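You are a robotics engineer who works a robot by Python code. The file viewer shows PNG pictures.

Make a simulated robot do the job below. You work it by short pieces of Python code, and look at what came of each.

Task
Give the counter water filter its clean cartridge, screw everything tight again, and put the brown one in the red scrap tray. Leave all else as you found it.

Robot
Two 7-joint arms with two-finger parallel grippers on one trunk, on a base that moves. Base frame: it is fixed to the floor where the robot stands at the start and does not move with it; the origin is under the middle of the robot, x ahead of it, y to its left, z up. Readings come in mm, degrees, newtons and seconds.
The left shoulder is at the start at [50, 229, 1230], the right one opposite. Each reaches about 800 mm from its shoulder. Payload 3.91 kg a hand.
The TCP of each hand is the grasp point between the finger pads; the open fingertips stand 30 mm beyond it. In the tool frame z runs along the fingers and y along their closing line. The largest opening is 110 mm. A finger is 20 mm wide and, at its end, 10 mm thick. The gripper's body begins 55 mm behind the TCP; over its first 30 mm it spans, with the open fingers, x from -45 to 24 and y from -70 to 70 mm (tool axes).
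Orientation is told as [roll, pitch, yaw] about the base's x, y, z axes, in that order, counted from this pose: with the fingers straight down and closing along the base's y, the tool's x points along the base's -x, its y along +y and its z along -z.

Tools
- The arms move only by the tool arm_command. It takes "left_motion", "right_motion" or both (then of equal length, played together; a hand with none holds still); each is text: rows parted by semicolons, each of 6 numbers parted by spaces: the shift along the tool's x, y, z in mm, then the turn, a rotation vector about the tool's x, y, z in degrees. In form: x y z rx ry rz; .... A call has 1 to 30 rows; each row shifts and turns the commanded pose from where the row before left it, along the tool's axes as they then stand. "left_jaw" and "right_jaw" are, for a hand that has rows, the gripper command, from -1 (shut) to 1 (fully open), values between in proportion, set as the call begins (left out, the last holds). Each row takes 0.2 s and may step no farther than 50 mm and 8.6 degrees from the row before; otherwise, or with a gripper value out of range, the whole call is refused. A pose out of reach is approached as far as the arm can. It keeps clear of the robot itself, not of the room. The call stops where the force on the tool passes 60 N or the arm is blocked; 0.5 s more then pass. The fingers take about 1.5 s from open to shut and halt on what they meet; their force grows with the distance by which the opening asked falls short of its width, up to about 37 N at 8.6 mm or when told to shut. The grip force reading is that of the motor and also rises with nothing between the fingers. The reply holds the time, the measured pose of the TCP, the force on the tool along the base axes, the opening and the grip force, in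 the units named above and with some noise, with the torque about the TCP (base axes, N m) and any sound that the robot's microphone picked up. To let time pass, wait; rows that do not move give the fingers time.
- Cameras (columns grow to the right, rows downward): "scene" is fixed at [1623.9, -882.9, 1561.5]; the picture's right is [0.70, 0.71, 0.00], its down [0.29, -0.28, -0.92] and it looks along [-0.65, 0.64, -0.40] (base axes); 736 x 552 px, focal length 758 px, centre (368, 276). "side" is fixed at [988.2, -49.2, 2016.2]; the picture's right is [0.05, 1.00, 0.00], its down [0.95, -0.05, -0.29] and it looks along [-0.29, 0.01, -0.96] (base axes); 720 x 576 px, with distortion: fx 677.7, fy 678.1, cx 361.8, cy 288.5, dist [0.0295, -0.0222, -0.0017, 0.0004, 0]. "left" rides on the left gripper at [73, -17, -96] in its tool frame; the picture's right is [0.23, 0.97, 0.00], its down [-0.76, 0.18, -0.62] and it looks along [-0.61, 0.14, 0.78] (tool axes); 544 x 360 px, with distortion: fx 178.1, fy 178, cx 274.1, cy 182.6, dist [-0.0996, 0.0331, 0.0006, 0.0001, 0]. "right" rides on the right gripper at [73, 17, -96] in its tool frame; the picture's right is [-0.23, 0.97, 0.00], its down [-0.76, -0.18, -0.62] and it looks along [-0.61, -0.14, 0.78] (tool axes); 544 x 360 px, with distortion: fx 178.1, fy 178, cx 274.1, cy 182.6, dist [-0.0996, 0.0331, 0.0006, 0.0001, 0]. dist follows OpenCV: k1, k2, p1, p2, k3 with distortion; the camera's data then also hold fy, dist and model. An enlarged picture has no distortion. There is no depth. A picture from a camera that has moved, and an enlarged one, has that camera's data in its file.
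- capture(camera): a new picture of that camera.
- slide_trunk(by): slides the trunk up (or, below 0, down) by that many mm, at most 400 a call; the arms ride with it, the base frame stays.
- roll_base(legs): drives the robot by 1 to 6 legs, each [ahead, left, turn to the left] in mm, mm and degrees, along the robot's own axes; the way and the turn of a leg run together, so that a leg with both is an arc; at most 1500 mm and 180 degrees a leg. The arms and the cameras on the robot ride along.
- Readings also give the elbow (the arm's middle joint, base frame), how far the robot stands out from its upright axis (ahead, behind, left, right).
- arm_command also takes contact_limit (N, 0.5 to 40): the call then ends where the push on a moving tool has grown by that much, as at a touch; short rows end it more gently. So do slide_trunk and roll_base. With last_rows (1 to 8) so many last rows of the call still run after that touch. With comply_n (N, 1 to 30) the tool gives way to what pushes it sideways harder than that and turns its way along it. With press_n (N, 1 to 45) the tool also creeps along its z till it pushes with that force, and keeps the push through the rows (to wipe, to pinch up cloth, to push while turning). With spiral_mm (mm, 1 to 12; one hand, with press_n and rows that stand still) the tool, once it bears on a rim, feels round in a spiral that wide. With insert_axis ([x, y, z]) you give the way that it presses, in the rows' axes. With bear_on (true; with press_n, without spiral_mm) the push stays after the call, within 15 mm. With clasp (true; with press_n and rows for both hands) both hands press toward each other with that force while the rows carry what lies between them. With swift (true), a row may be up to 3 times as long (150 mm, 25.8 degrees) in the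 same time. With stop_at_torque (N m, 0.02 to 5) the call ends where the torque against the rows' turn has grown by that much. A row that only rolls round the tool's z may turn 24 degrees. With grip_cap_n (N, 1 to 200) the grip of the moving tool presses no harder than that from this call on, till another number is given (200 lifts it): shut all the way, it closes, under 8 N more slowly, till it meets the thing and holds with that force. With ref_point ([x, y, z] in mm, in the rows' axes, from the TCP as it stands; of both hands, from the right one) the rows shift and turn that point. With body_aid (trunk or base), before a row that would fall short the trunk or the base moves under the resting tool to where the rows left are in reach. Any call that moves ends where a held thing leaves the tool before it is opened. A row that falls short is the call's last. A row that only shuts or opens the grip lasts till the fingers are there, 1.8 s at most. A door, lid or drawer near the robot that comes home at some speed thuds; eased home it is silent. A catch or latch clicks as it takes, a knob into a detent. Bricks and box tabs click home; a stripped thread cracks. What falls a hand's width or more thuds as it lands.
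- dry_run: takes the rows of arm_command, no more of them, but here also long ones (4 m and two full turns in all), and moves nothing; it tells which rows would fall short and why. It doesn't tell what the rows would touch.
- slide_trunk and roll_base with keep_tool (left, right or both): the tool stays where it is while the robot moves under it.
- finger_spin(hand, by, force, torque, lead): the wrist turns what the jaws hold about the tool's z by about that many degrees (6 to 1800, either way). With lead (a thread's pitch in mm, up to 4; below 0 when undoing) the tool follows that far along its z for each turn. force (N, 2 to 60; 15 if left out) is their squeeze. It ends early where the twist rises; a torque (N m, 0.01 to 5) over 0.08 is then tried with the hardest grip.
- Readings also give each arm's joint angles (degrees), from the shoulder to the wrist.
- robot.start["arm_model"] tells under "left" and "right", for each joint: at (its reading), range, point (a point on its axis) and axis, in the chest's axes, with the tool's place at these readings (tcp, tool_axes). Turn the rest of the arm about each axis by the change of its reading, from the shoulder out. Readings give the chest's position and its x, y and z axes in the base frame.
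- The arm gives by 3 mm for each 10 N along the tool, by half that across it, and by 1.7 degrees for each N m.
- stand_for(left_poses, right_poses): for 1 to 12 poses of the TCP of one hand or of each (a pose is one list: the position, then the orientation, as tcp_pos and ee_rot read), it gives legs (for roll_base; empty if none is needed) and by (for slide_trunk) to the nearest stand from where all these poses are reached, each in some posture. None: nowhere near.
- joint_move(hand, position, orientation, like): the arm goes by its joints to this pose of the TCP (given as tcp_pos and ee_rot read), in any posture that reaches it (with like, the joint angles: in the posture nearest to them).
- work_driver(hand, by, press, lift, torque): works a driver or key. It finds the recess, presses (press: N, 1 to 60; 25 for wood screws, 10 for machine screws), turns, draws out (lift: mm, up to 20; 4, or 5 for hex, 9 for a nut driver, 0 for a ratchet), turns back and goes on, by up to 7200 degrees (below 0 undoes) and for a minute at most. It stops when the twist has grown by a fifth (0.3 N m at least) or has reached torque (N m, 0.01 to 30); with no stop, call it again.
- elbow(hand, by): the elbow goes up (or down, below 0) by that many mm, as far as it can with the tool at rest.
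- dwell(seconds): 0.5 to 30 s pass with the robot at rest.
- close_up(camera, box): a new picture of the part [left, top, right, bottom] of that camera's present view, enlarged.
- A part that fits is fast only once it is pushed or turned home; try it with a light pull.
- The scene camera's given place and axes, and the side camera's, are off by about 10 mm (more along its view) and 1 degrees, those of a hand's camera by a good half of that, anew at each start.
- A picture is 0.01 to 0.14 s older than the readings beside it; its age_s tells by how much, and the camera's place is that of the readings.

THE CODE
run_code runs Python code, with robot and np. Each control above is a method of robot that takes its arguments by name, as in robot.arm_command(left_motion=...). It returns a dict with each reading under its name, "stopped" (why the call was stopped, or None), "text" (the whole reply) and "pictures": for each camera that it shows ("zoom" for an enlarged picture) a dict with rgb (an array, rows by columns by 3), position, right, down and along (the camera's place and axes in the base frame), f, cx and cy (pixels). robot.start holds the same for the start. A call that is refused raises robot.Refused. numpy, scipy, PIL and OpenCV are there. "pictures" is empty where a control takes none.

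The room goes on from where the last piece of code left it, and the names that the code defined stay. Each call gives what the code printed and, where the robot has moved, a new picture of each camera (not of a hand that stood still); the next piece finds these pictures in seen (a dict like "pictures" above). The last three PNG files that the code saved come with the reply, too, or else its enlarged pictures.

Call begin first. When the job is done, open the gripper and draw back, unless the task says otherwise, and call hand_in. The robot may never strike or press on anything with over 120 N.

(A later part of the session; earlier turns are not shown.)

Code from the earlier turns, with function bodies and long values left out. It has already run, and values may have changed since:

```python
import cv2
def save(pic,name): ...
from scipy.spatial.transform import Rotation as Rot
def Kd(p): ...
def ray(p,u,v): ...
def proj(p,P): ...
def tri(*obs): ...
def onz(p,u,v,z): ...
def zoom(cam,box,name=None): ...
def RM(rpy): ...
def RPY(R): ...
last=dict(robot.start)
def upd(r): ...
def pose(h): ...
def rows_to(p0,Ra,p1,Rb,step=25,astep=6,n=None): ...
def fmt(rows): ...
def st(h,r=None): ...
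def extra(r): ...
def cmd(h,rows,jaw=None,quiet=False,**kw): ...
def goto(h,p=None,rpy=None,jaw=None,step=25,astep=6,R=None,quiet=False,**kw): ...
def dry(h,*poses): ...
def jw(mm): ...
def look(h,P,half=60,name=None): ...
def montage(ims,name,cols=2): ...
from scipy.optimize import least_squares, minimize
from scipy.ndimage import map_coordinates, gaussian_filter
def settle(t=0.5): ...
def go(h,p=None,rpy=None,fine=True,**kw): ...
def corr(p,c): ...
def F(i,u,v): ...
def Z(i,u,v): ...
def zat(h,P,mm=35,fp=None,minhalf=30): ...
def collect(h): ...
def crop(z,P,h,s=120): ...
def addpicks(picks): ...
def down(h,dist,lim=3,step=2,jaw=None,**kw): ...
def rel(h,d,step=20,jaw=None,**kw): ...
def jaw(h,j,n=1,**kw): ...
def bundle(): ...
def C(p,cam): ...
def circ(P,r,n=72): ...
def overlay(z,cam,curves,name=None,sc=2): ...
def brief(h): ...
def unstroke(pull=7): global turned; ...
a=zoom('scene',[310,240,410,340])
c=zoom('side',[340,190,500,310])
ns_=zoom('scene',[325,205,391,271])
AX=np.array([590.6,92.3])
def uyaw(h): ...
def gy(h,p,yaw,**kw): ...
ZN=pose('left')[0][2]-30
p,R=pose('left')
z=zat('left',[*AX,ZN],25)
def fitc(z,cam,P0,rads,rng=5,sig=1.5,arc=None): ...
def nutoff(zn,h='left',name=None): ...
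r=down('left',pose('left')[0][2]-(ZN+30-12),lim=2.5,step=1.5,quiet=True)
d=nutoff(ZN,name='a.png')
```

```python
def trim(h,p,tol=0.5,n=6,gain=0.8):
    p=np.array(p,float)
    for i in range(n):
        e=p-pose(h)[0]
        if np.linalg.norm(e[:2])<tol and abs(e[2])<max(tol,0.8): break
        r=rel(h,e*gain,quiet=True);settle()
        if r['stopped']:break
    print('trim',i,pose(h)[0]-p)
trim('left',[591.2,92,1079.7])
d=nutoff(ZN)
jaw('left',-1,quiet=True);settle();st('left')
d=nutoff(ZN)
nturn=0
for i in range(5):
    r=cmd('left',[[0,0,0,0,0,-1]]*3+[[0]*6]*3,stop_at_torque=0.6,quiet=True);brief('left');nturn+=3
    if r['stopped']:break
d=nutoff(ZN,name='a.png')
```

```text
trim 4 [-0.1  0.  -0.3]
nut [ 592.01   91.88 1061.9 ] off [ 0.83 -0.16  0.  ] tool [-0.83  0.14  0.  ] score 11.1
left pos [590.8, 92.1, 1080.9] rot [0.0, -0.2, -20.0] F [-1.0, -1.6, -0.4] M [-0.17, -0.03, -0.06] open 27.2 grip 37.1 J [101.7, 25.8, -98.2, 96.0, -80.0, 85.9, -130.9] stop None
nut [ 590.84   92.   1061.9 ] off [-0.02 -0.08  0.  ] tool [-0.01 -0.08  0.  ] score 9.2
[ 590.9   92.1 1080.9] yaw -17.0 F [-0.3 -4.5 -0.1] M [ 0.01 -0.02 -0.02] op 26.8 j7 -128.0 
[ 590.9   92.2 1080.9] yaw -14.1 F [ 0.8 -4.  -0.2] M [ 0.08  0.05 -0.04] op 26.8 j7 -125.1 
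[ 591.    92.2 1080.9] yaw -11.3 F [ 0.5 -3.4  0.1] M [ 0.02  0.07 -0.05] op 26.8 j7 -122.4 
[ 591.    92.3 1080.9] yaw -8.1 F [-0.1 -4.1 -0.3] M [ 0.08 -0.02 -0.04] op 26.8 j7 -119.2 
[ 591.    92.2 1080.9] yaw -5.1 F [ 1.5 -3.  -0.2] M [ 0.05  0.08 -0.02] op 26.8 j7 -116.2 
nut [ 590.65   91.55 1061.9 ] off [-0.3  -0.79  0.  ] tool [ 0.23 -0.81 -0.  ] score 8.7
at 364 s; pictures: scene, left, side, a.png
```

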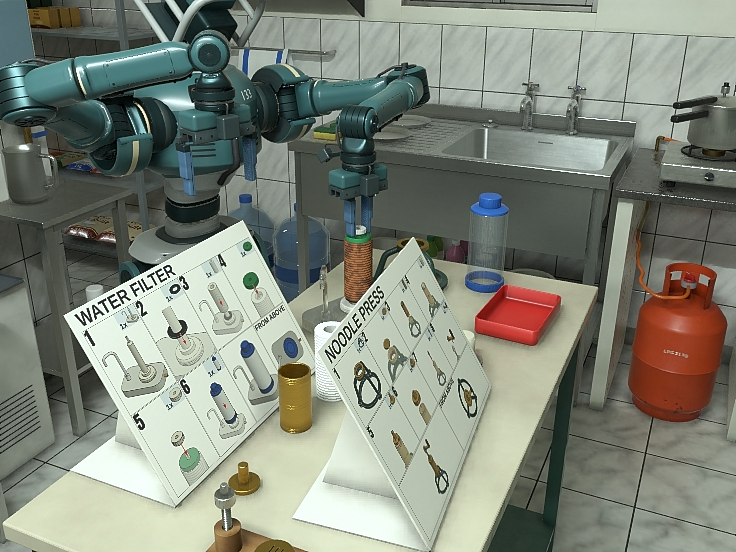

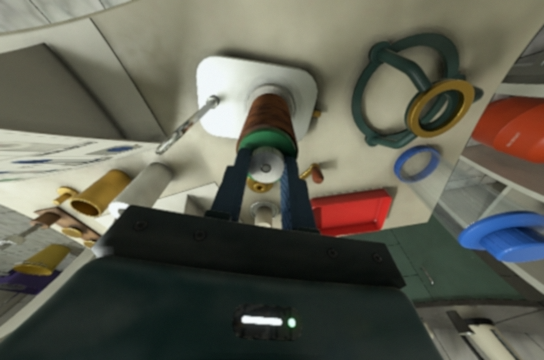

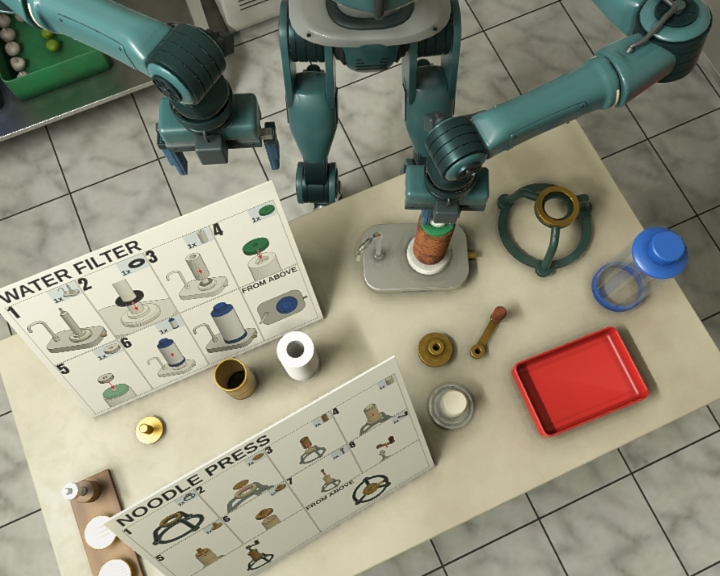

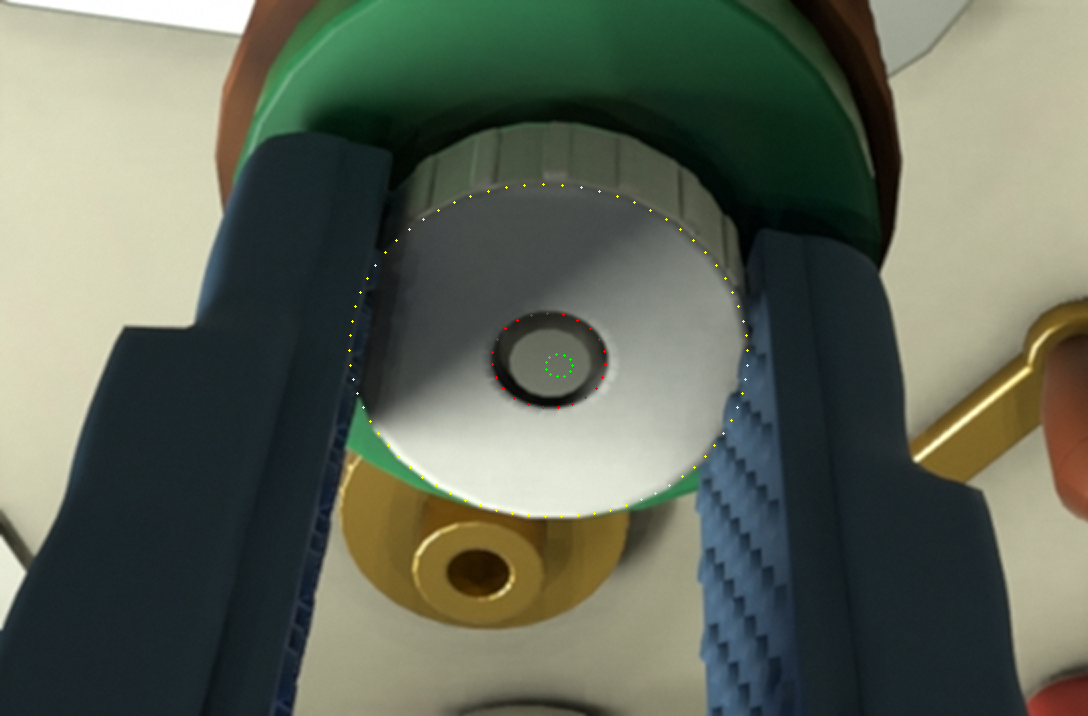

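```python
jaw('left',-1,quiet=True,grip_cap_n=20);settle();st('left')
def nut_unstroke(pull=2.5,pitch=1.25,stepdeg=30):
    global nturn
    z0=pose('left')[0][2];t0=nturn
    for i in range(15):
        fz=last['left_wrist_force'][2]
        dz=np.clip((fz+pull)*0.25,-0.5,0.8)+pitch*stepdeg/360
        r=cmd('left',[[0,0,-dz/4,0,0,-stepdeg/4]]*4+[[0]*6]*4,stop_at_torque=0.3,quiet=True);nturn+=stepdeg;print(nturn,round(dz,2),end=' ');brief('left')
        if r['stopped']:return 'stop'
        if pose('left')[0][2]-z0>(nturn-t0)/360*pitch+2.5: return 'free?'
        if r['left_joint angles'][6]>160-stepdeg:return 'end'
print(nut_unstroke())
d=nutoff(ZN+1,name='a.png')
zoom('scene',[325,195,391,261],'b.png');
```

```text
left pos [590.9, 92.2, 1080.9] rot [0.4, -0.1, -4.9] F [2.0, -4.3, -0.6] M [0.15, 0.03, -0.04] open 26.8 grip 20.1 J [102.2, 25.5, -98.7, 95.8, -79.6, 86.0, -115.8] stop None
45 0.58 [ 591.7   92.7 1081.4] yaw 25.1 F [ 0.8 -4.1 -0.3] M [ 0.09  0.23 -0.04] op 26.8 j7 -86.5 
75 0.65 [ 591.5   93.  1081.5] yaw 55.2 F [-2.8 -0.5 -2. ] M [-0.07 -0.1  -0.09] op 26.8 j7 -56.6 
105 0.23 [ 590.5   92.9 1080.8] yaw 84.9 F [-1.5 -2.9 -2.2] M [-0.05 -0.12 -0.03] op 26.8 j7 -27.0 
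135 0.18 [ 590.1   92.8 1080.9] yaw 115.4 F [-1.5 -2.3 -4. ] M [ 0.    0.02 -0.01] op 26.8 j7 2.9 
165 -0.27 [ 589.8   91.8 1080.6] yaw 145.0 F [-2.9 -1.9 -1.7] M [-0.07  0.05 -0.01] op 26.8 j7 32.2 
195 0.3 [ 589.6   91.3 1080.7] yaw 175.4 F [-3.4 -2.5 -1.2] M [-0.2   0.1  -0.05] op 26.8 j7 61.9 
225 0.43 [ 590.3   91.6 1080.3] yaw -155.0 F [-2.8 -3.1  0.5] M [-0.15  0.03 -0.09] op 26.8 j7 90.9 
255 0.85 [ 590.8   91.4 1080.4] yaw -124.7 F [-2.4 -6.3 -3.2] M [-0.17  0.2  -0.05] op 26.8 j7 119.4 
285 -0.07 [ 589.6   93.  1081.6] yaw -94.5 F [-4.6 -4.4 -7.3] M [-0.16  0.2  -0.05] op 26.8 j7 148.0 
end
nut [ 589.96   92.14 1062.9 ] off [ 0.56 -0.84  0.  ] tool [-0.79  0.63 -0.01] score 10.3
at 380 s; pictures: scene, left, side, a.png, b.png
```

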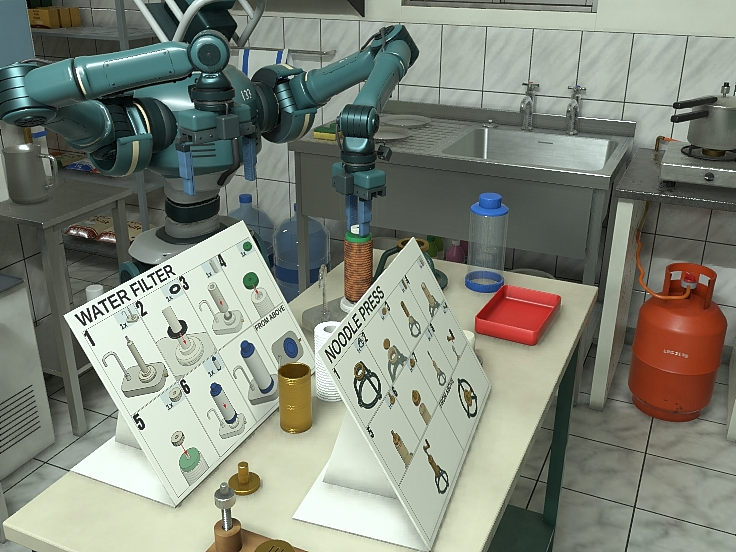

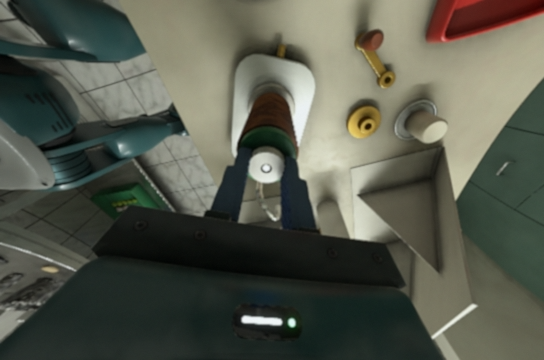

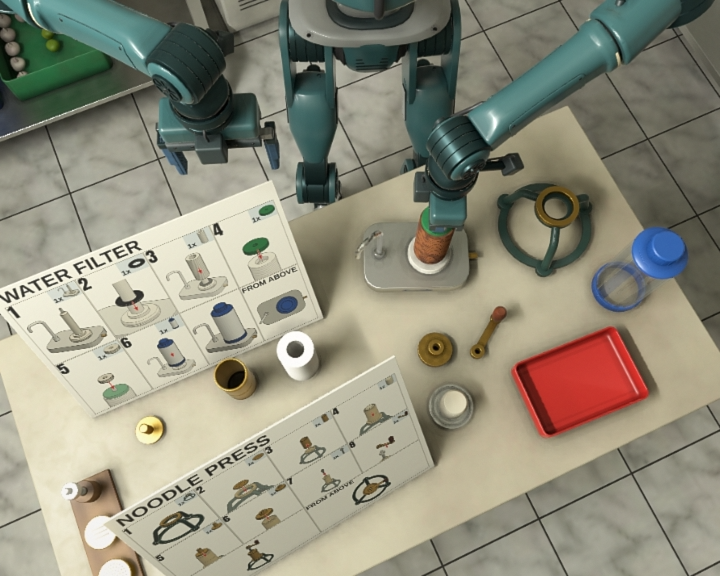

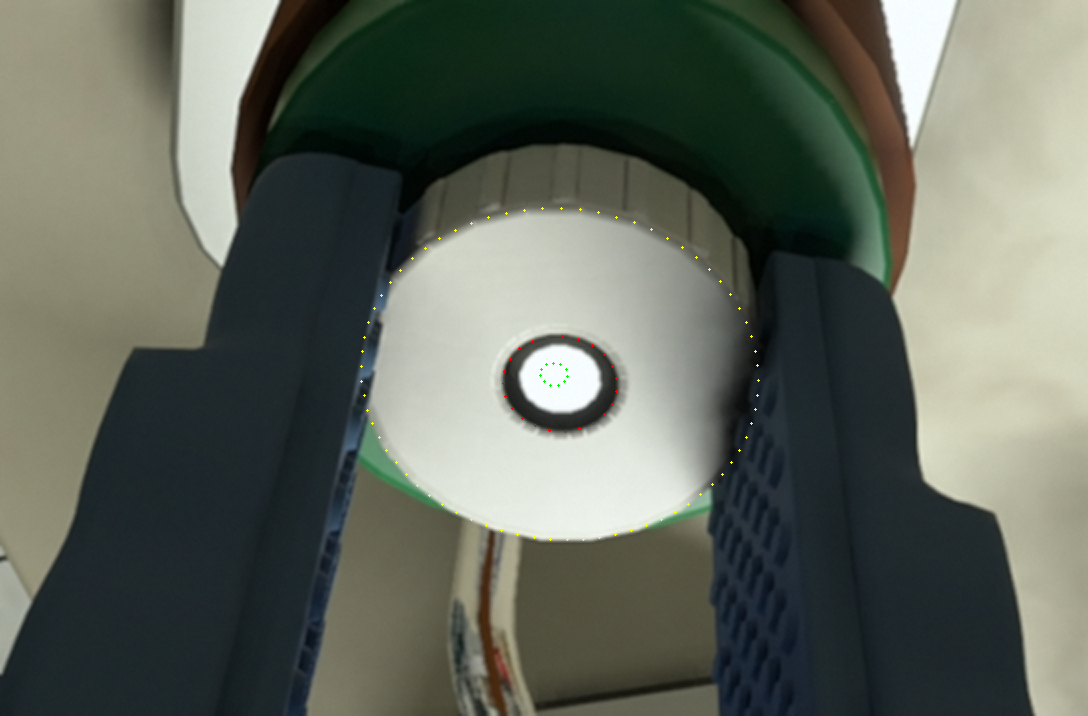

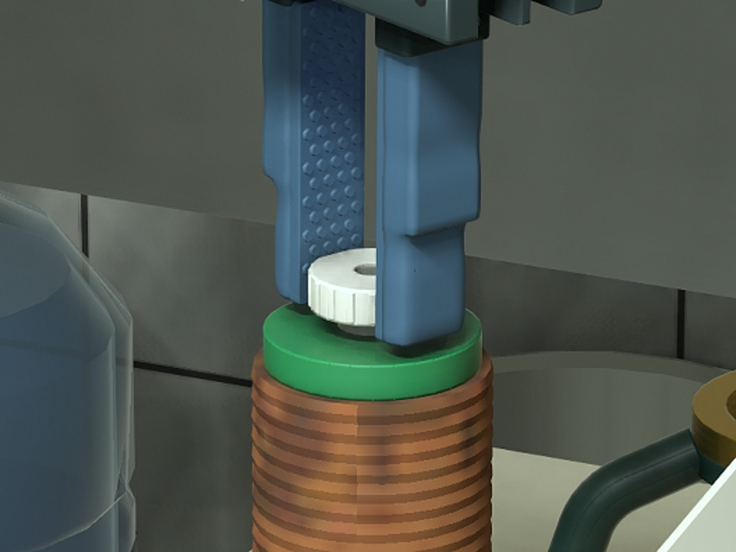

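```python
a0=zoom('scene',[310,240,410,340])
cmd('left',[[0,0,0.8,0,0,0]]*2+[[0]*6]*3,quiet=True);brief('left')
jaw('left',jw(42),quiet=True);settle();brief('left')
cmd('left',[[0,0,0,0,0,20]]*14,quiet=True);settle();brief('left')
a1=zoom('scene',[310,240,410,340]);c1=zoom('side',[340,190,500,310]);n1=zoom('scene',[325,205,391,271])
def mix(A,B):
    g=lambda p:cv2.cvtColor(p['rgb'],cv2.COLOR_RGB2GRAY)
    return np.dstack([g(A),g(B),g(B)])
montage([mix(a,a1),mix(c,c1),mix(ns_,n1),n1],'a.png')
d=nutoff(ZN+1)
```

```text
[ 589.2   93.  1081.5] yaw -94.4 F [-4.4 -1.9 -0.1] M [-0.08  0.18  0.01] op 26.8 j7 148.2 
[ 589.5   93.1 1081.5] yaw -94.3 F [ 0.6 -0.1  0.3] M [-0.04 -0.02  0.02] op 42.2 j7 148.4 
[ 590.4   92.8 1081.6] yaw -14.7 F [ 0.1 -0.1  0.5] M [0.   0.   0.02] op 42.2 j7 -125.5 
nut [ 589.49   93.1  1062.9 ] off [-1.01  0.19  0.  ] tool [ 1.03 -0.07 -0.  ] score 11.0
at 387 s; pictures: scene, left, side, a.png
```

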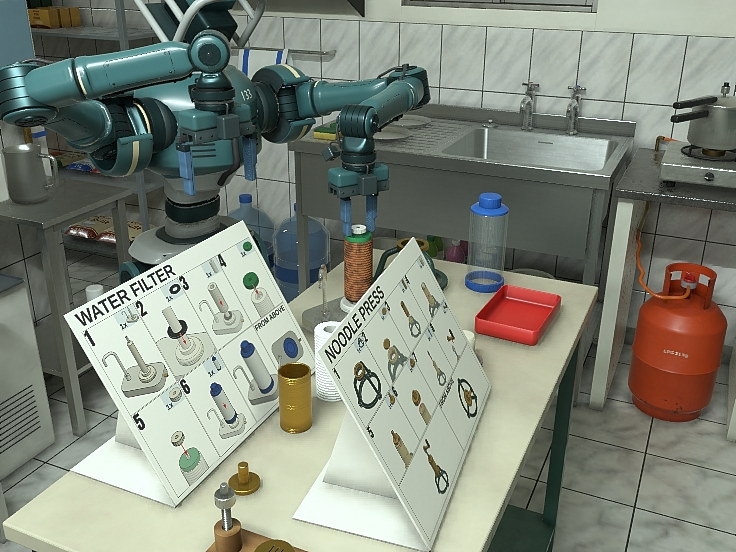

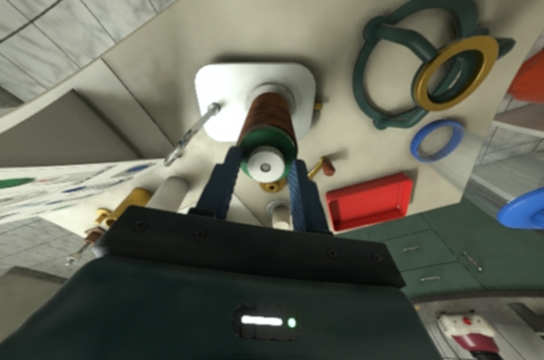

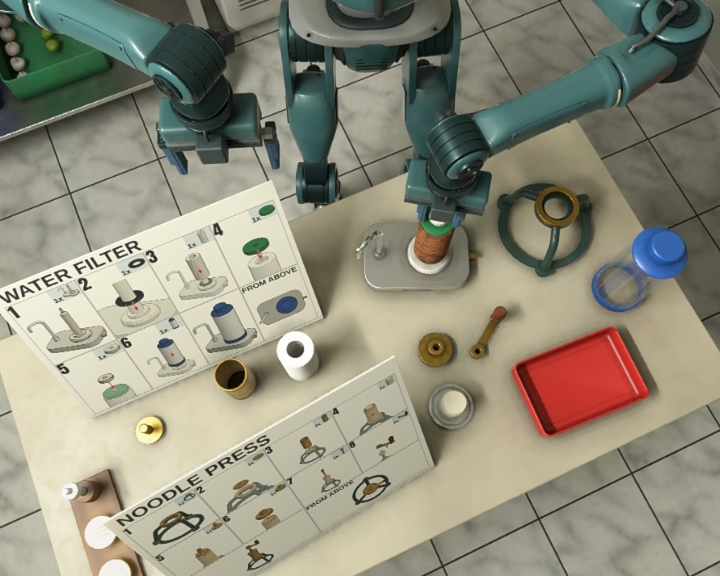

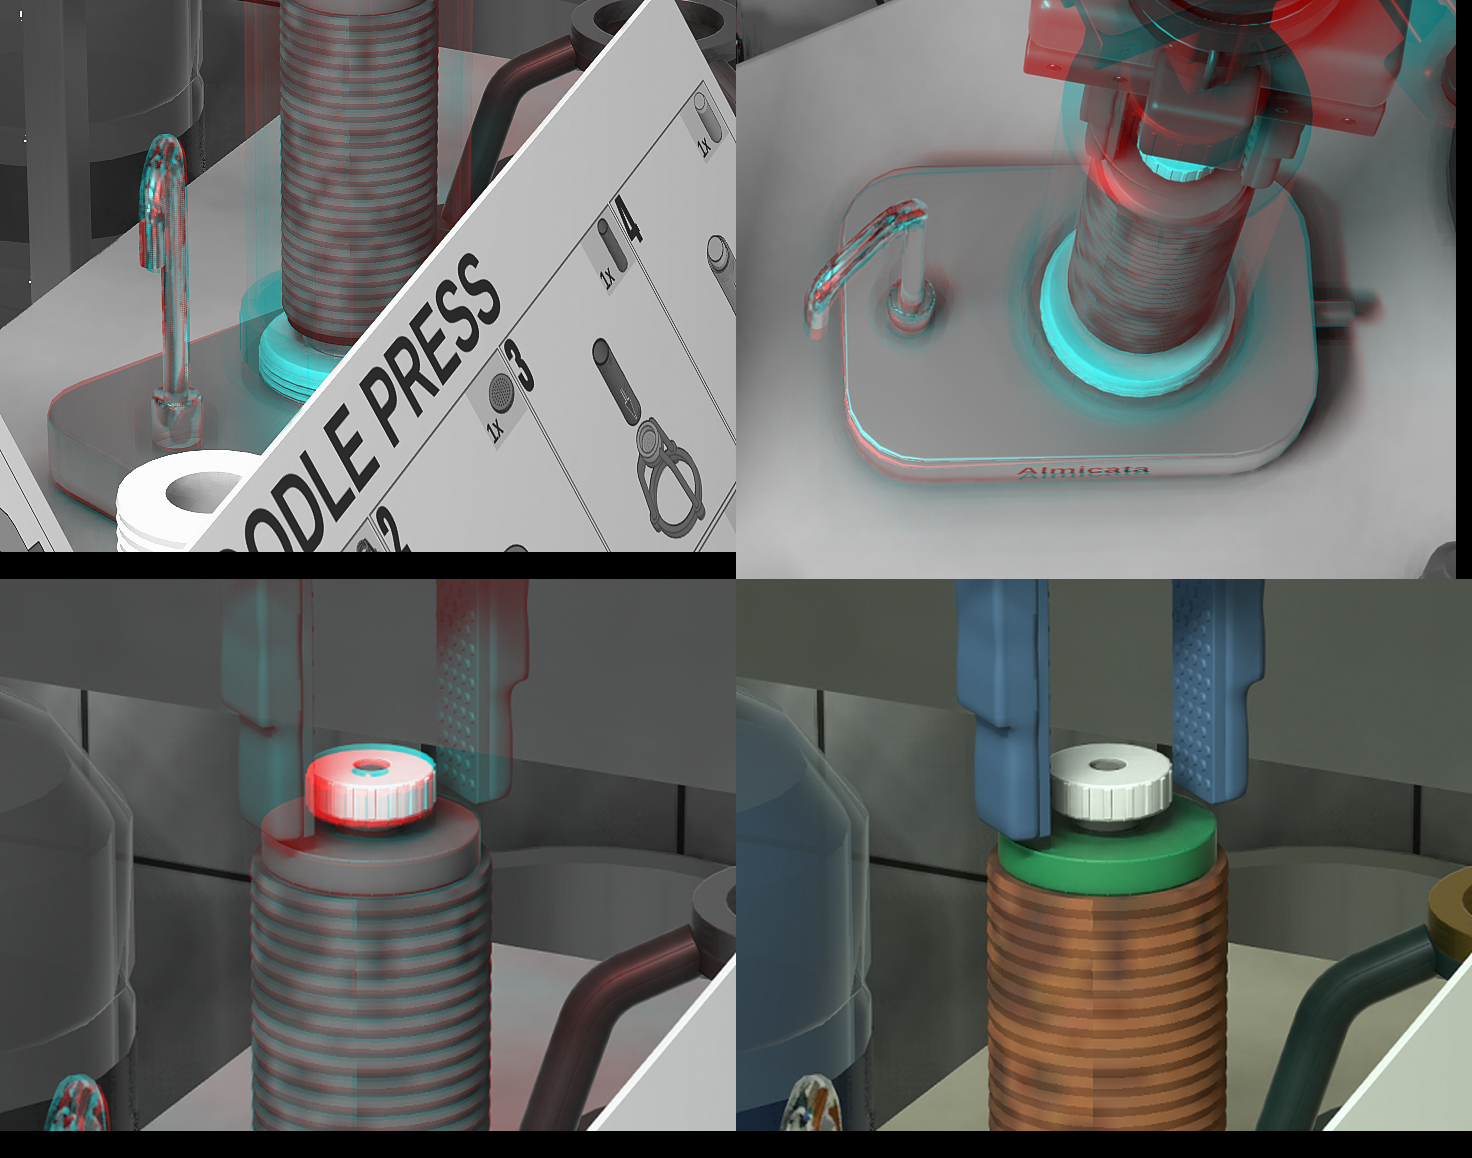

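```python
def twist(h,deg,dz,lat=0.08,tq=0.3,n=4,still=4):
    """deg>0: anticlockwise from above; dz>0: up"""
    p,R=pose(h);F=np.array(last[h+'_wrist_force']);d=np.array([0,0,dz],float)
    f=F[:2];m=np.linalg.norm(f)
    if m>1.2: d[:2]=f*min(lat,0.6/m)
    rows=[]
    for i in range(n):
        rows.append(list(R.T@d/n)+[0,0,-deg/n]);R=R@Rot.from_rotvec([0,0,-deg/n],degrees=True).as_matrix()
    return cmd(h,rows+[[0]*6]*still,stop_at_torque=tq,quiet=True)
def nut_unstroke(pull=2.0,pitch=1.25,stepdeg=35):
    global nturn
    z0=pose('left')[0][2];t0=nturn;fs=[]
    for i in range(15):
        fz=last['left_wrist_force'][2]
        dz=np.clip((fz+pull)*0.25,-0.5,0.8)+pitch*stepdeg/360
        r=twist('left',stepdeg,dz,n=5);nturn+=stepdeg;print(nturn,round(dz,2),end=' ');brief('left')
        if r['stopped']:return 'stop'
        if pose('left')[0][2]-z0>(nturn-t0)/360*pitch+2.5: return 'free?'
        if r['left_joint angles'][6]>165-stepdeg:return 'end'
def recenter(zn,dz=18.0):
    for k in range(4):
        d=nutoff(zn);e=zn+dz-pose('left')[0][2]
        if np.linalg.norm(d)<0.6 and abs(e)<1: break
        rel('left',[d[0]*.8,d[1]*.8,e*.8],quiet=True);settle()
def rewind():
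    fz=last['left_wrist_force'][2]
    cmd('left',[[0,0,np.clip(-fz*.2,0,1),0,0,0]]*2+[[0]*6]*2,quiet=True)
    jaw('left',jw(42),quiet=True);settle()
    n=int((last['left_joint angles'][6]+128)/20)
    cmd('left',[[0,0,0,0,0,20]]*n,quiet=True);settle()
for k in range(2):
    if k: rewind()
    recenter(ZN+nturn/360*1.25)
    jaw('left',-1,quiet=True);settle();brief('left')
    s=nut_unstroke();print(s)
    if s!='end':break
d=nutoff(ZN+nturn/360*1.25,name='a.png')
zoom('scene',[325,205,391,271],'b.png');
```

```text
nut [ 589.48   93.1  1062.89] off [-1.01  0.19  0.  ] tool [ 1.03 -0.07 -0.  ] score 11.1
nut [ 589.47   93.08 1062.89] off [-1.03  0.17  0.  ] tool [ 1.04 -0.1  -0.  ] score 10.9
nut [ 590.41   92.06 1062.89] off [ 1.02 -1.04  0.  ] tool [-1.25 -0.74 -0.  ] score 11.7
nut [ 588.53   93.66 1062.89] off [-1.76  1.05  0.  ] tool [ 1.97  0.58 -0.  ] score 11.4
[ 589.2   93.8 1081.8] yaw -15.1 F [-0.4 -0.5  0.7] M [-0.01 -0.02  0.01] op 28.3 j7 -125.5 
320 0.8 [ 588.5   93.1 1079.6] yaw 20.4 F [ 0.4 -3.4 -0.8] M [-0.05  0.02 -0.03] op 28.3 j7 -90.4 
355 0.42 [ 588.9   92.8 1079.8] yaw 55.4 F [-1.9 -2.1  0. ] M [-0.01  0.12 -0.02] op 28.2 j7 -55.9 
390 0.62 [ 589.1   91.6 1082.6] yaw 90.2 F [ 3.2 -0.8 -0.6] M [-0.03 -0.02  0.03] op 28.2 j7 -21.2 
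425 0.47 [ 589.5   91.8 1082.7] yaw 125.3 F [-3.  -2.4 -3.5] M [-0.01 -0.06  0.01] op 28.2 j7 12.9 
460 -0.25 [ 589.6   91.9 1083. ] yaw 160.3 F [ 1.7  2.5 -0.5] M [-0.01  0.    0.02] op 27.8 j7 47.5 
495 0.5 [ 589.8   94.5 1083.5] yaw -164.5 F [ 1.2  2.6 -0.2] M [0.02 0.02 0.  ] op 27.8 j7 81.6 
530 0.57 [ 588.7   93.2 1082.7] yaw -130.0 F [-1.5  0.4 -3.7] M [-0.11 -0.04 -0.01] op 27.1 j7 115.0 
565 -0.3 [ 588.9   93.4 1083. ] yaw -94.7 F [ 2.2 -3.1 -3.5] M [0.08 0.1  0.01] op 27.1 j7 148.7 
end
nut [ 589.8    94.02 1063.86] off [1.25 1.12 0.  ] tool [-1.34  1.    0.01] score 9.2
nut [ 589.76   93.45 1063.86] off [-0.6  -0.75  0.  ] tool [ 0.67 -0.69 -0.01] score 8.9
nut [ 589.67   93.46 1063.86] off [-0.68 -0.75  0.  ] tool [ 0.75 -0.68 -0.01] score 9.1
nut [ 590.19   92.95 1063.86] off [ 1.04 -0.25  0.  ] tool [-1.01 -0.34  0.  ] score 9.1
[ 587.6   92.1 1081.2] yaw 5.1 F [-2.5  2.2 -0.2] M [ 0.   -0.04  0.  ] op 28.1 j7 -105.5 
600 0.57 [ 587.8   91.9 1081.3] yaw 40.0 F [-2.8  2.7 -0.8] M [-0.02 -0.02  0.  ] op 28.1 j7 -71.0 
635 0.42 [ 588.    91.8 1081.5] yaw 75.1 F [-3.5 -1.9 -0.6] M [-0.03  0.   -0.02] op 28.1 j7 -36.3 
670 0.47 [ 588.8   92.5 1080.3] yaw 110.5 F [ 0.9 -1.6 -0.3] M [-0.01 -0.05  0.01] op 28.0 j7 -1.4 
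705 0.55 [ 589.    92.6 1080.4] yaw 145.4 F [ 1.1  1.2 -3. ] M [ 0.   -0.06 -0.07] op 28.0 j7 32.8 
740 -0.13 [ 589.1   92.8 1080.6] yaw -179.9 F [ 1.6  1.7 -2.6] M [ 0.05 -0.02 -0.04] op 28.0 j7 66.9 
775 -0.03 [ 588.9   93.  1080.8] yaw -144.7 F [ 1.3  3.1 -0.5] M [ 0.05  0.01 -0.05] op 27.9 j7 101.3 
810 0.5 [ 588.5   92.9 1081.5] yaw -109.7 F [ 1.7  1.6 -2.1] M [ 0.02  0.06 -0.03] op 28.3 j7 134.6 
end
nut [ 588.02   92.56 1064.71] off [-0.46 -0.47  0.  ] tool [-0.6  -0.28 -0.  ] score 9.4
at 433 s; pictures: scene, left, side, a.png, b.png
```

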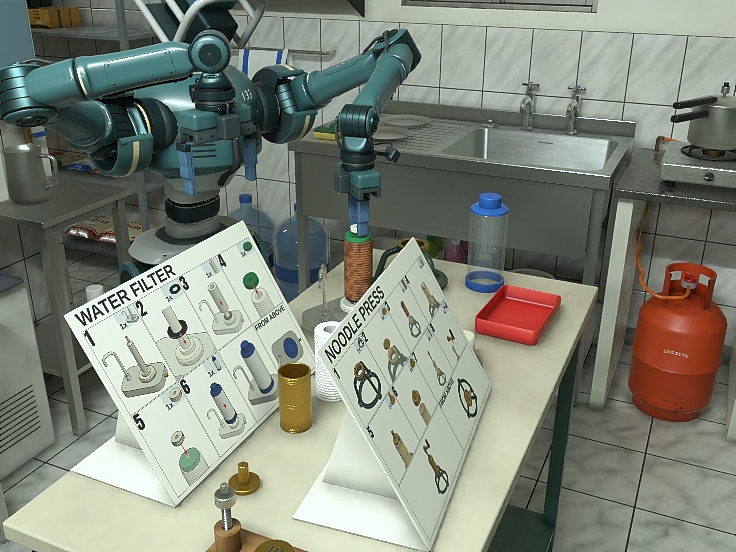

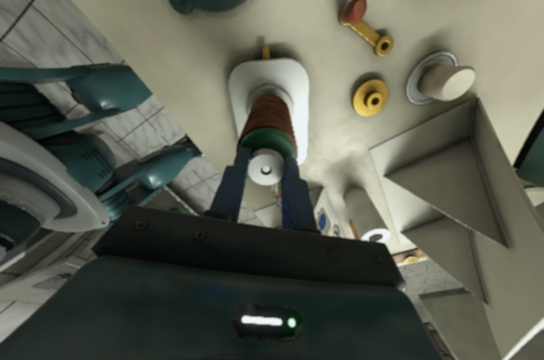

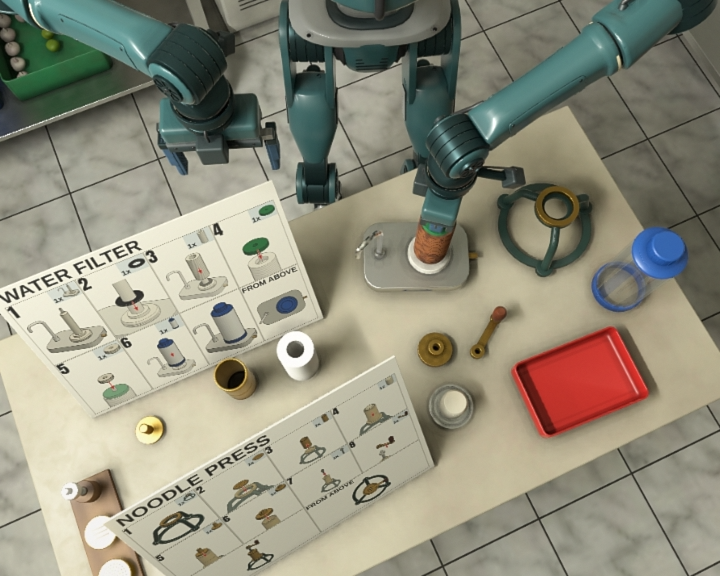

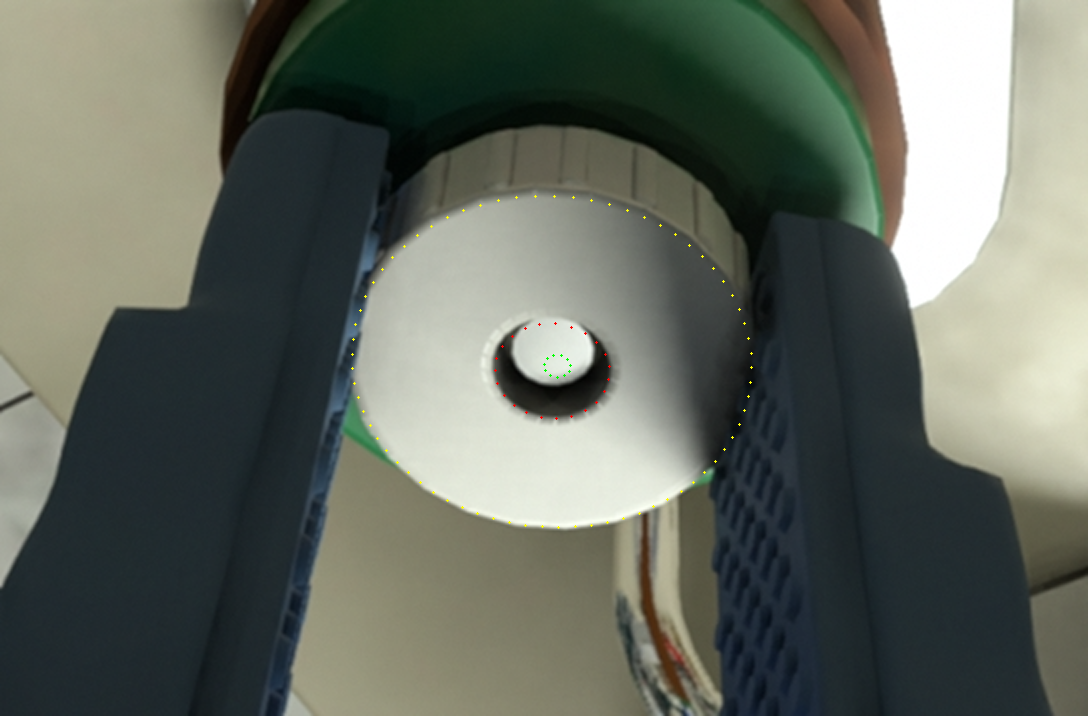

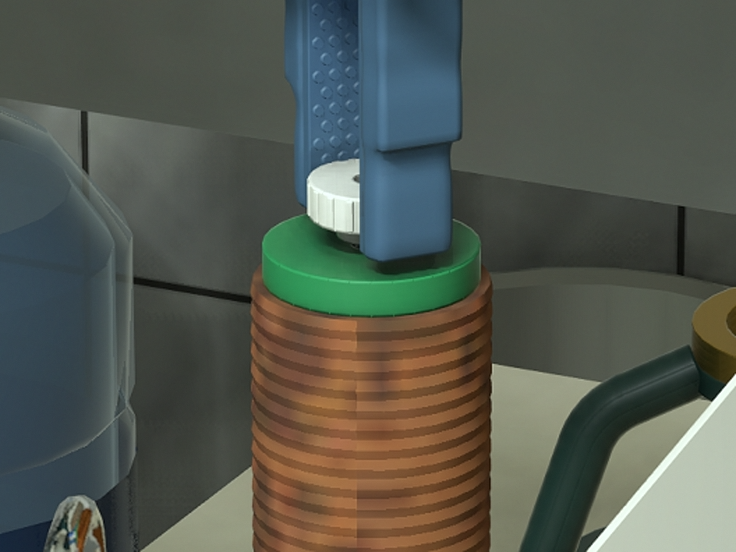

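```python
fz=last['left_wrist_force'][2]
cmd('left',[[0,0,np.clip(-fz*.2,0,1),0,0,0]]*2+[[0]*6]*2,quiet=True)
jaw('left',jw(42),quiet=True);settle()
cmd('left',[[0,0,0,0,0,20]]*9,quiet=True);settle();st('left')
d=nutoff(ZN+nturn/360*1.25)
if np.linalg.norm(d)>1.2: rel('left',[d[0]*.6,d[1]*.6,0],quiet=True);settle();d=nutoff(ZN+nturn/360*1.25)
r=upd(robot.finger_spin(hand='left',by=-1080,force=15,lead=-1.25));st('left');extra(r)
print([k for k in r if k not in robot.start])
d=nutoff(ZN+(nturn+1080)/360*1.25,name='a.png')
zoom('scene',[325,205,391,271],'b.png');
```

```text
left pos [587.2, 92.6, 1084.5] rot [-0.2, -0.6, 70.0] F [-0.1, -0.7, 0.1] M [0.0, -0.02, -0.03] open 42.0 grip 0.1 J [104.8, 25.6, -101.5, 96.9, -77.7, 83.8, -40.8] stop None
nut [ 590.49   93.49 1064.71] off [3.15 0.72 0.  ] tool [-1.75 -2.72  0.03] score 9.2
nut [ 588.92   93.04 1064.71] off [-1.01 -1.91  0.  ] tool [ 2.14  0.29 -0.02] score 10.1
left pos [589.9, 93.8, 1092.8] rot [-0.8, -0.1, -80.0] F [-0.1, -0.4, 0.0] M [-0.02, 0.01, -0.01] open 27.5 grip 12.0 J [99.3, 26.4, -93.1, 95.5, -80.9, 90.3, 168.9] stop it has come off its thread and is still held
  >> stops so far: 1 | fingers rolled: -750.0 | strokes: 5 | stopped: it has come off its thread and is still held
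['stops so far', 'fingers rolled', 'strokes']
nut [ 591.03   90.65 1068.46] off [ 1.46 -3.05  0.  ] tool [-3.25  0.91 -0.01] score 10.1
at 485 s; pictures: scene, left, side, a.png, b.png
```

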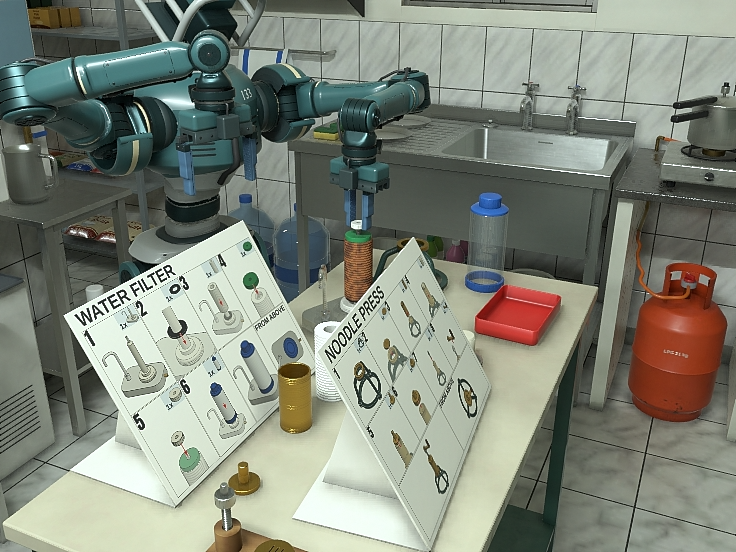

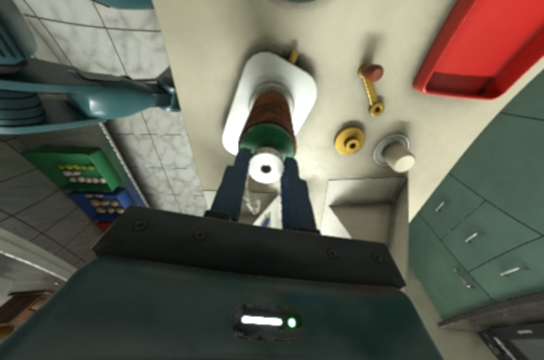

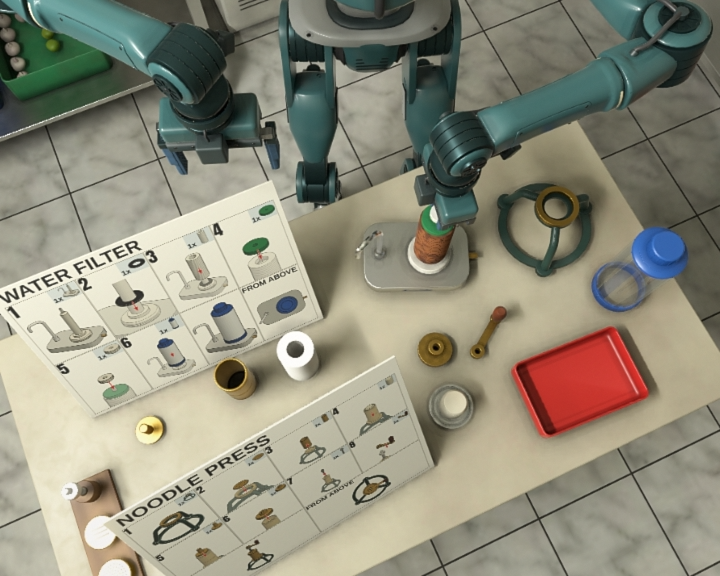

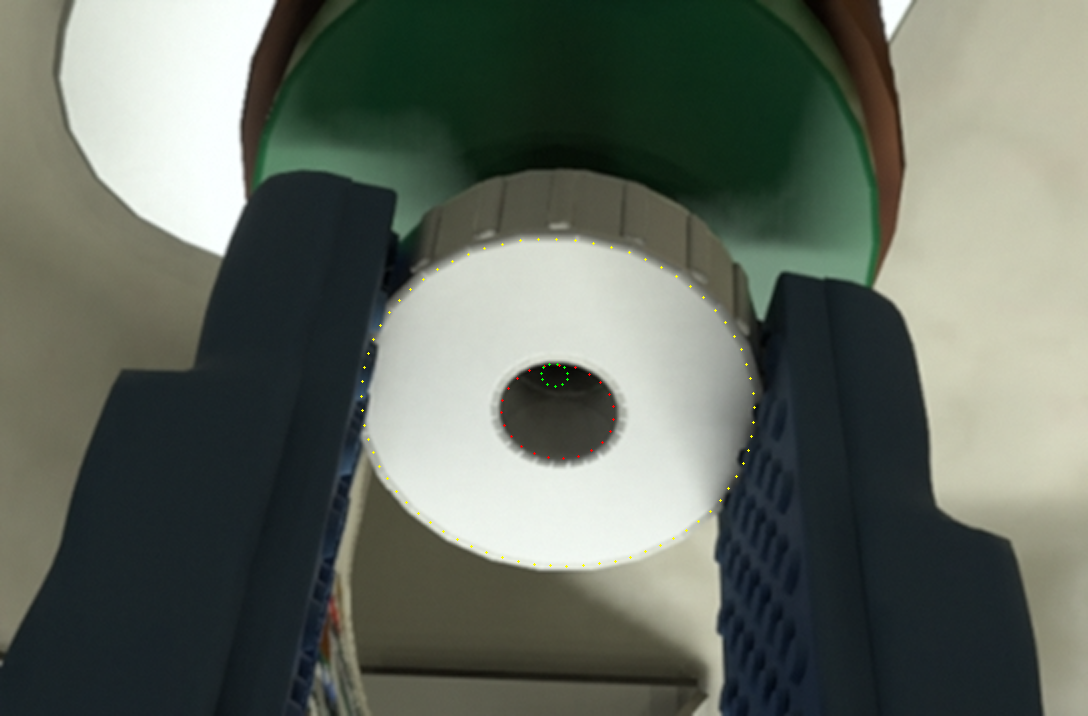

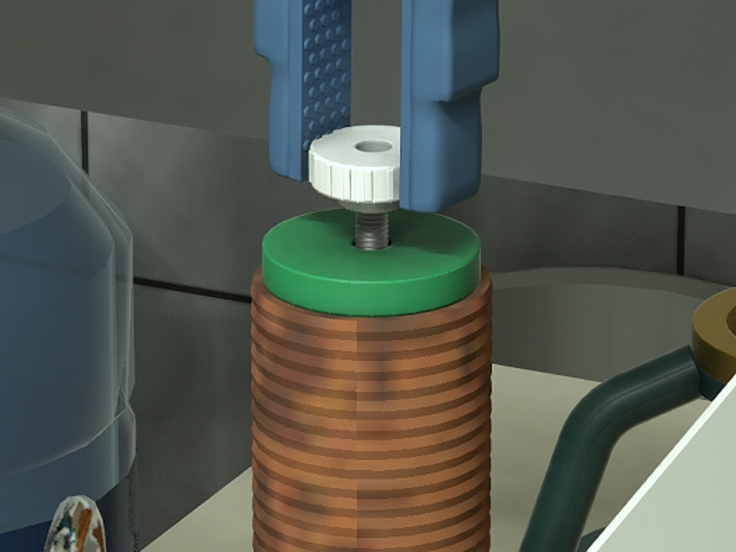

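```python
r=cmd('left',[[0,0,-1.5,0,0,0]]*8+[[0]*6]*2,jaw=-1,grip_cap_n=15)
if not r['stopped']:
    rel('left',[0,0,25],step=5,quiet=True);settle();st('left')
    z1=zoom('scene',[325,185,391,251]);z2=zat('left',pose('left')[0]-[0,0,20],22)
    dry('left',([462,70,1130],[0,0,180]),([462,70,1130],[0,0,60]),([462,70,1000],[0,0,0]),([462,70,890],[0,0,0]),([450,150,890],[0,0,0]))
    montage([z1,z2],'a.png')
```

```text
left pos [589.2, 92.5, 1104.5] rot [-0.8, -0.1, -80.0] F [-0.6, -0.1, 0.4] M [0.01, -0.01, 0.0] open 27.5 grip 12.3 J [100.3, 26.3, -92.4, 95.2, -79.9, 91.3, 168.9] stop None
  >> left joints allow a turn about the tool's z of: [340.0, 0.0] | stops so far: 1
left pos [589.0, 92.0, 1129.9] rot [-0.8, -0.1, -80.0] F [-0.8, 0.1, -0.4] M [0.02, 0.02, 0.01] open 27.5 grip 12.7 J [102.5, 25.9, -90.8, 94.1, -77.7, 93.9, 168.6] stop None
every row is in reach
at 489 s; pictures: scene, left, side, a.png
```

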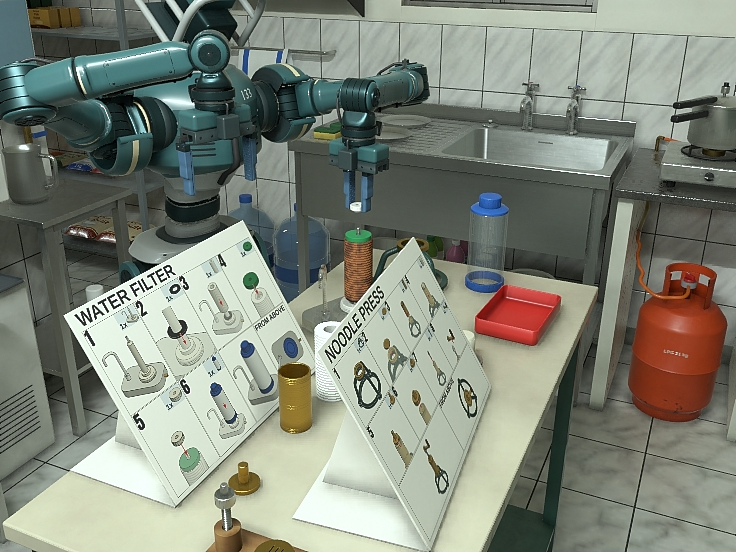

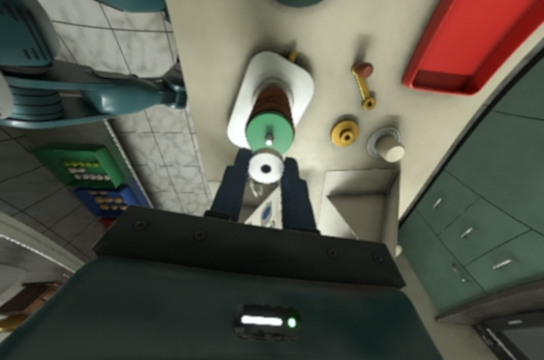

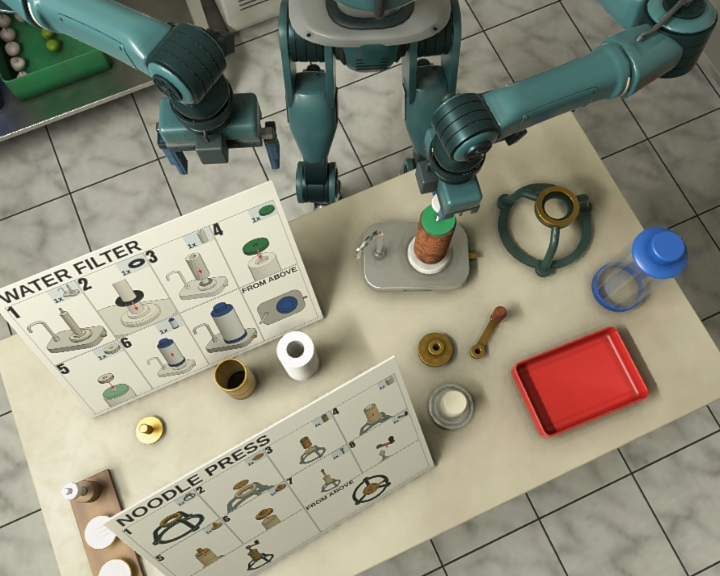

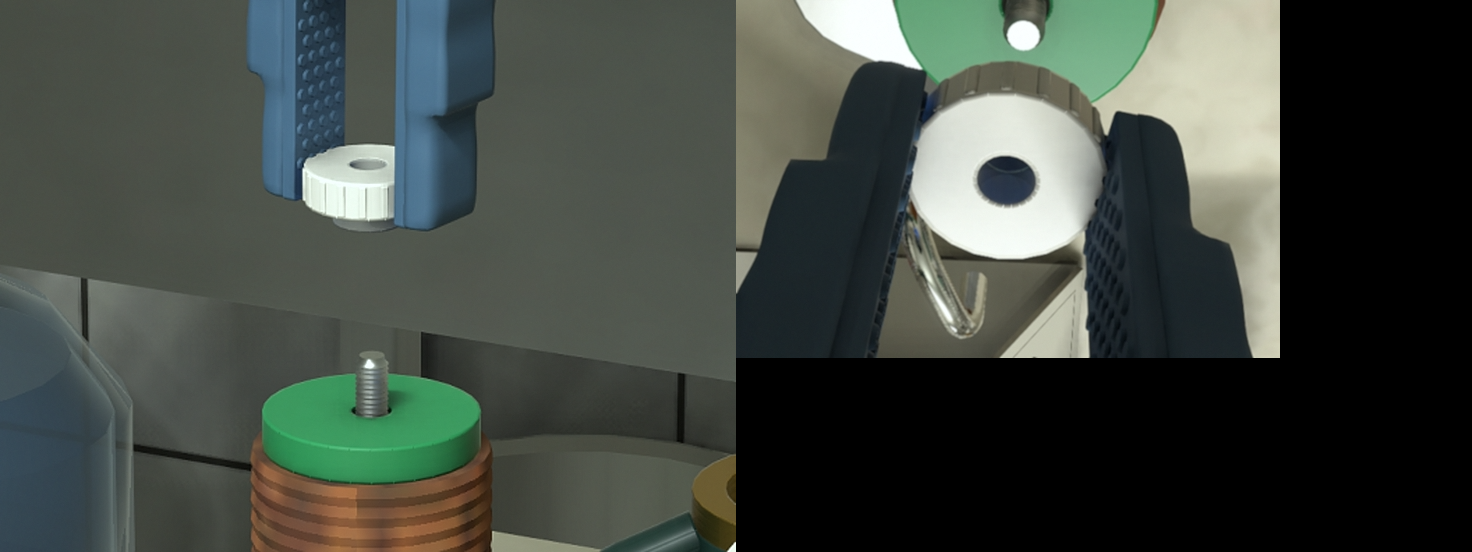

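```python
gy('left',[590,92,1135],10,fine=False)
gy('left',[462,75,1135],10,fine=False,step=15)
gy('left',[462,75,990],10,fine=False,step=15)
z1=robot.capture(camera='left')['pictures']['left']
gy('left',[462,75,903],10,fine=False,step=10)
r=down('left',16,lim=2,step=0.7,quiet=True);settle();st('left');print(r['stopped'])
z2=zat('left',pose('left')[0]-[0,0,20],30);montage([z1,z2],'a.png')
```

```text
left pos [589.1, 91.1, 1133.0] rot [-0.1, -0.2, 9.9] F [0.3, -0.6, 0.7] M [-0.02, 0.03, 0.03] open 27.5 grip 13.0 J [94.7, 25.2, -79.7, 94.6, -84.7, 101.8, -99.8] stop None
left pos [460.9, 76.2, 1136.9] rot [0.0, 0.1, 10.1] F [-0.7, 0.4, -0.1] M [0.0, -0.05, 0.0] open 27.5 grip 12.5 J [98.6, 27.7, -80.3, 120.1, -76.2, 97.7, -75.9] stop None
left pos [462.4, 74.0, 987.8] rot [-0.1, 0.1, 10.1] F [0.9, 0.2, -0.2] M [0.0, 0.0, 0.02] open 27.5 grip 12.7 J [83.0, 28.0, -94.4, 121.4, -99.1, 86.6, -76.2] stop None
left pos [463.7, 77.3, 903.8] rot [0.1, -0.1, 9.9] F [0.4, 0.3, 0.2] M [0.02, 0.0, 0.01] open 27.5 grip 13.0 J [75.3, 26.8, -102.8, 115.9, -110.8, 79.1, -77.4] stop None
left pos [462.7, 75.3, 895.0] rot [0.2, -0.1, 9.9] F [-0.1, -0.8, -0.2] M [0.01, 0.0, 0.0] open 27.5 grip 12.8 J [74.2, 26.2, -103.5, 114.9, -112.0, 78.3, -77.3] stop None
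stopped in row 16 (left hand): the force on the tool changed by as much as was asked; the commanded pose now lies on the row's line, as far along as the tool got
at 510 s; pictures: scene, left, side, a.png
```

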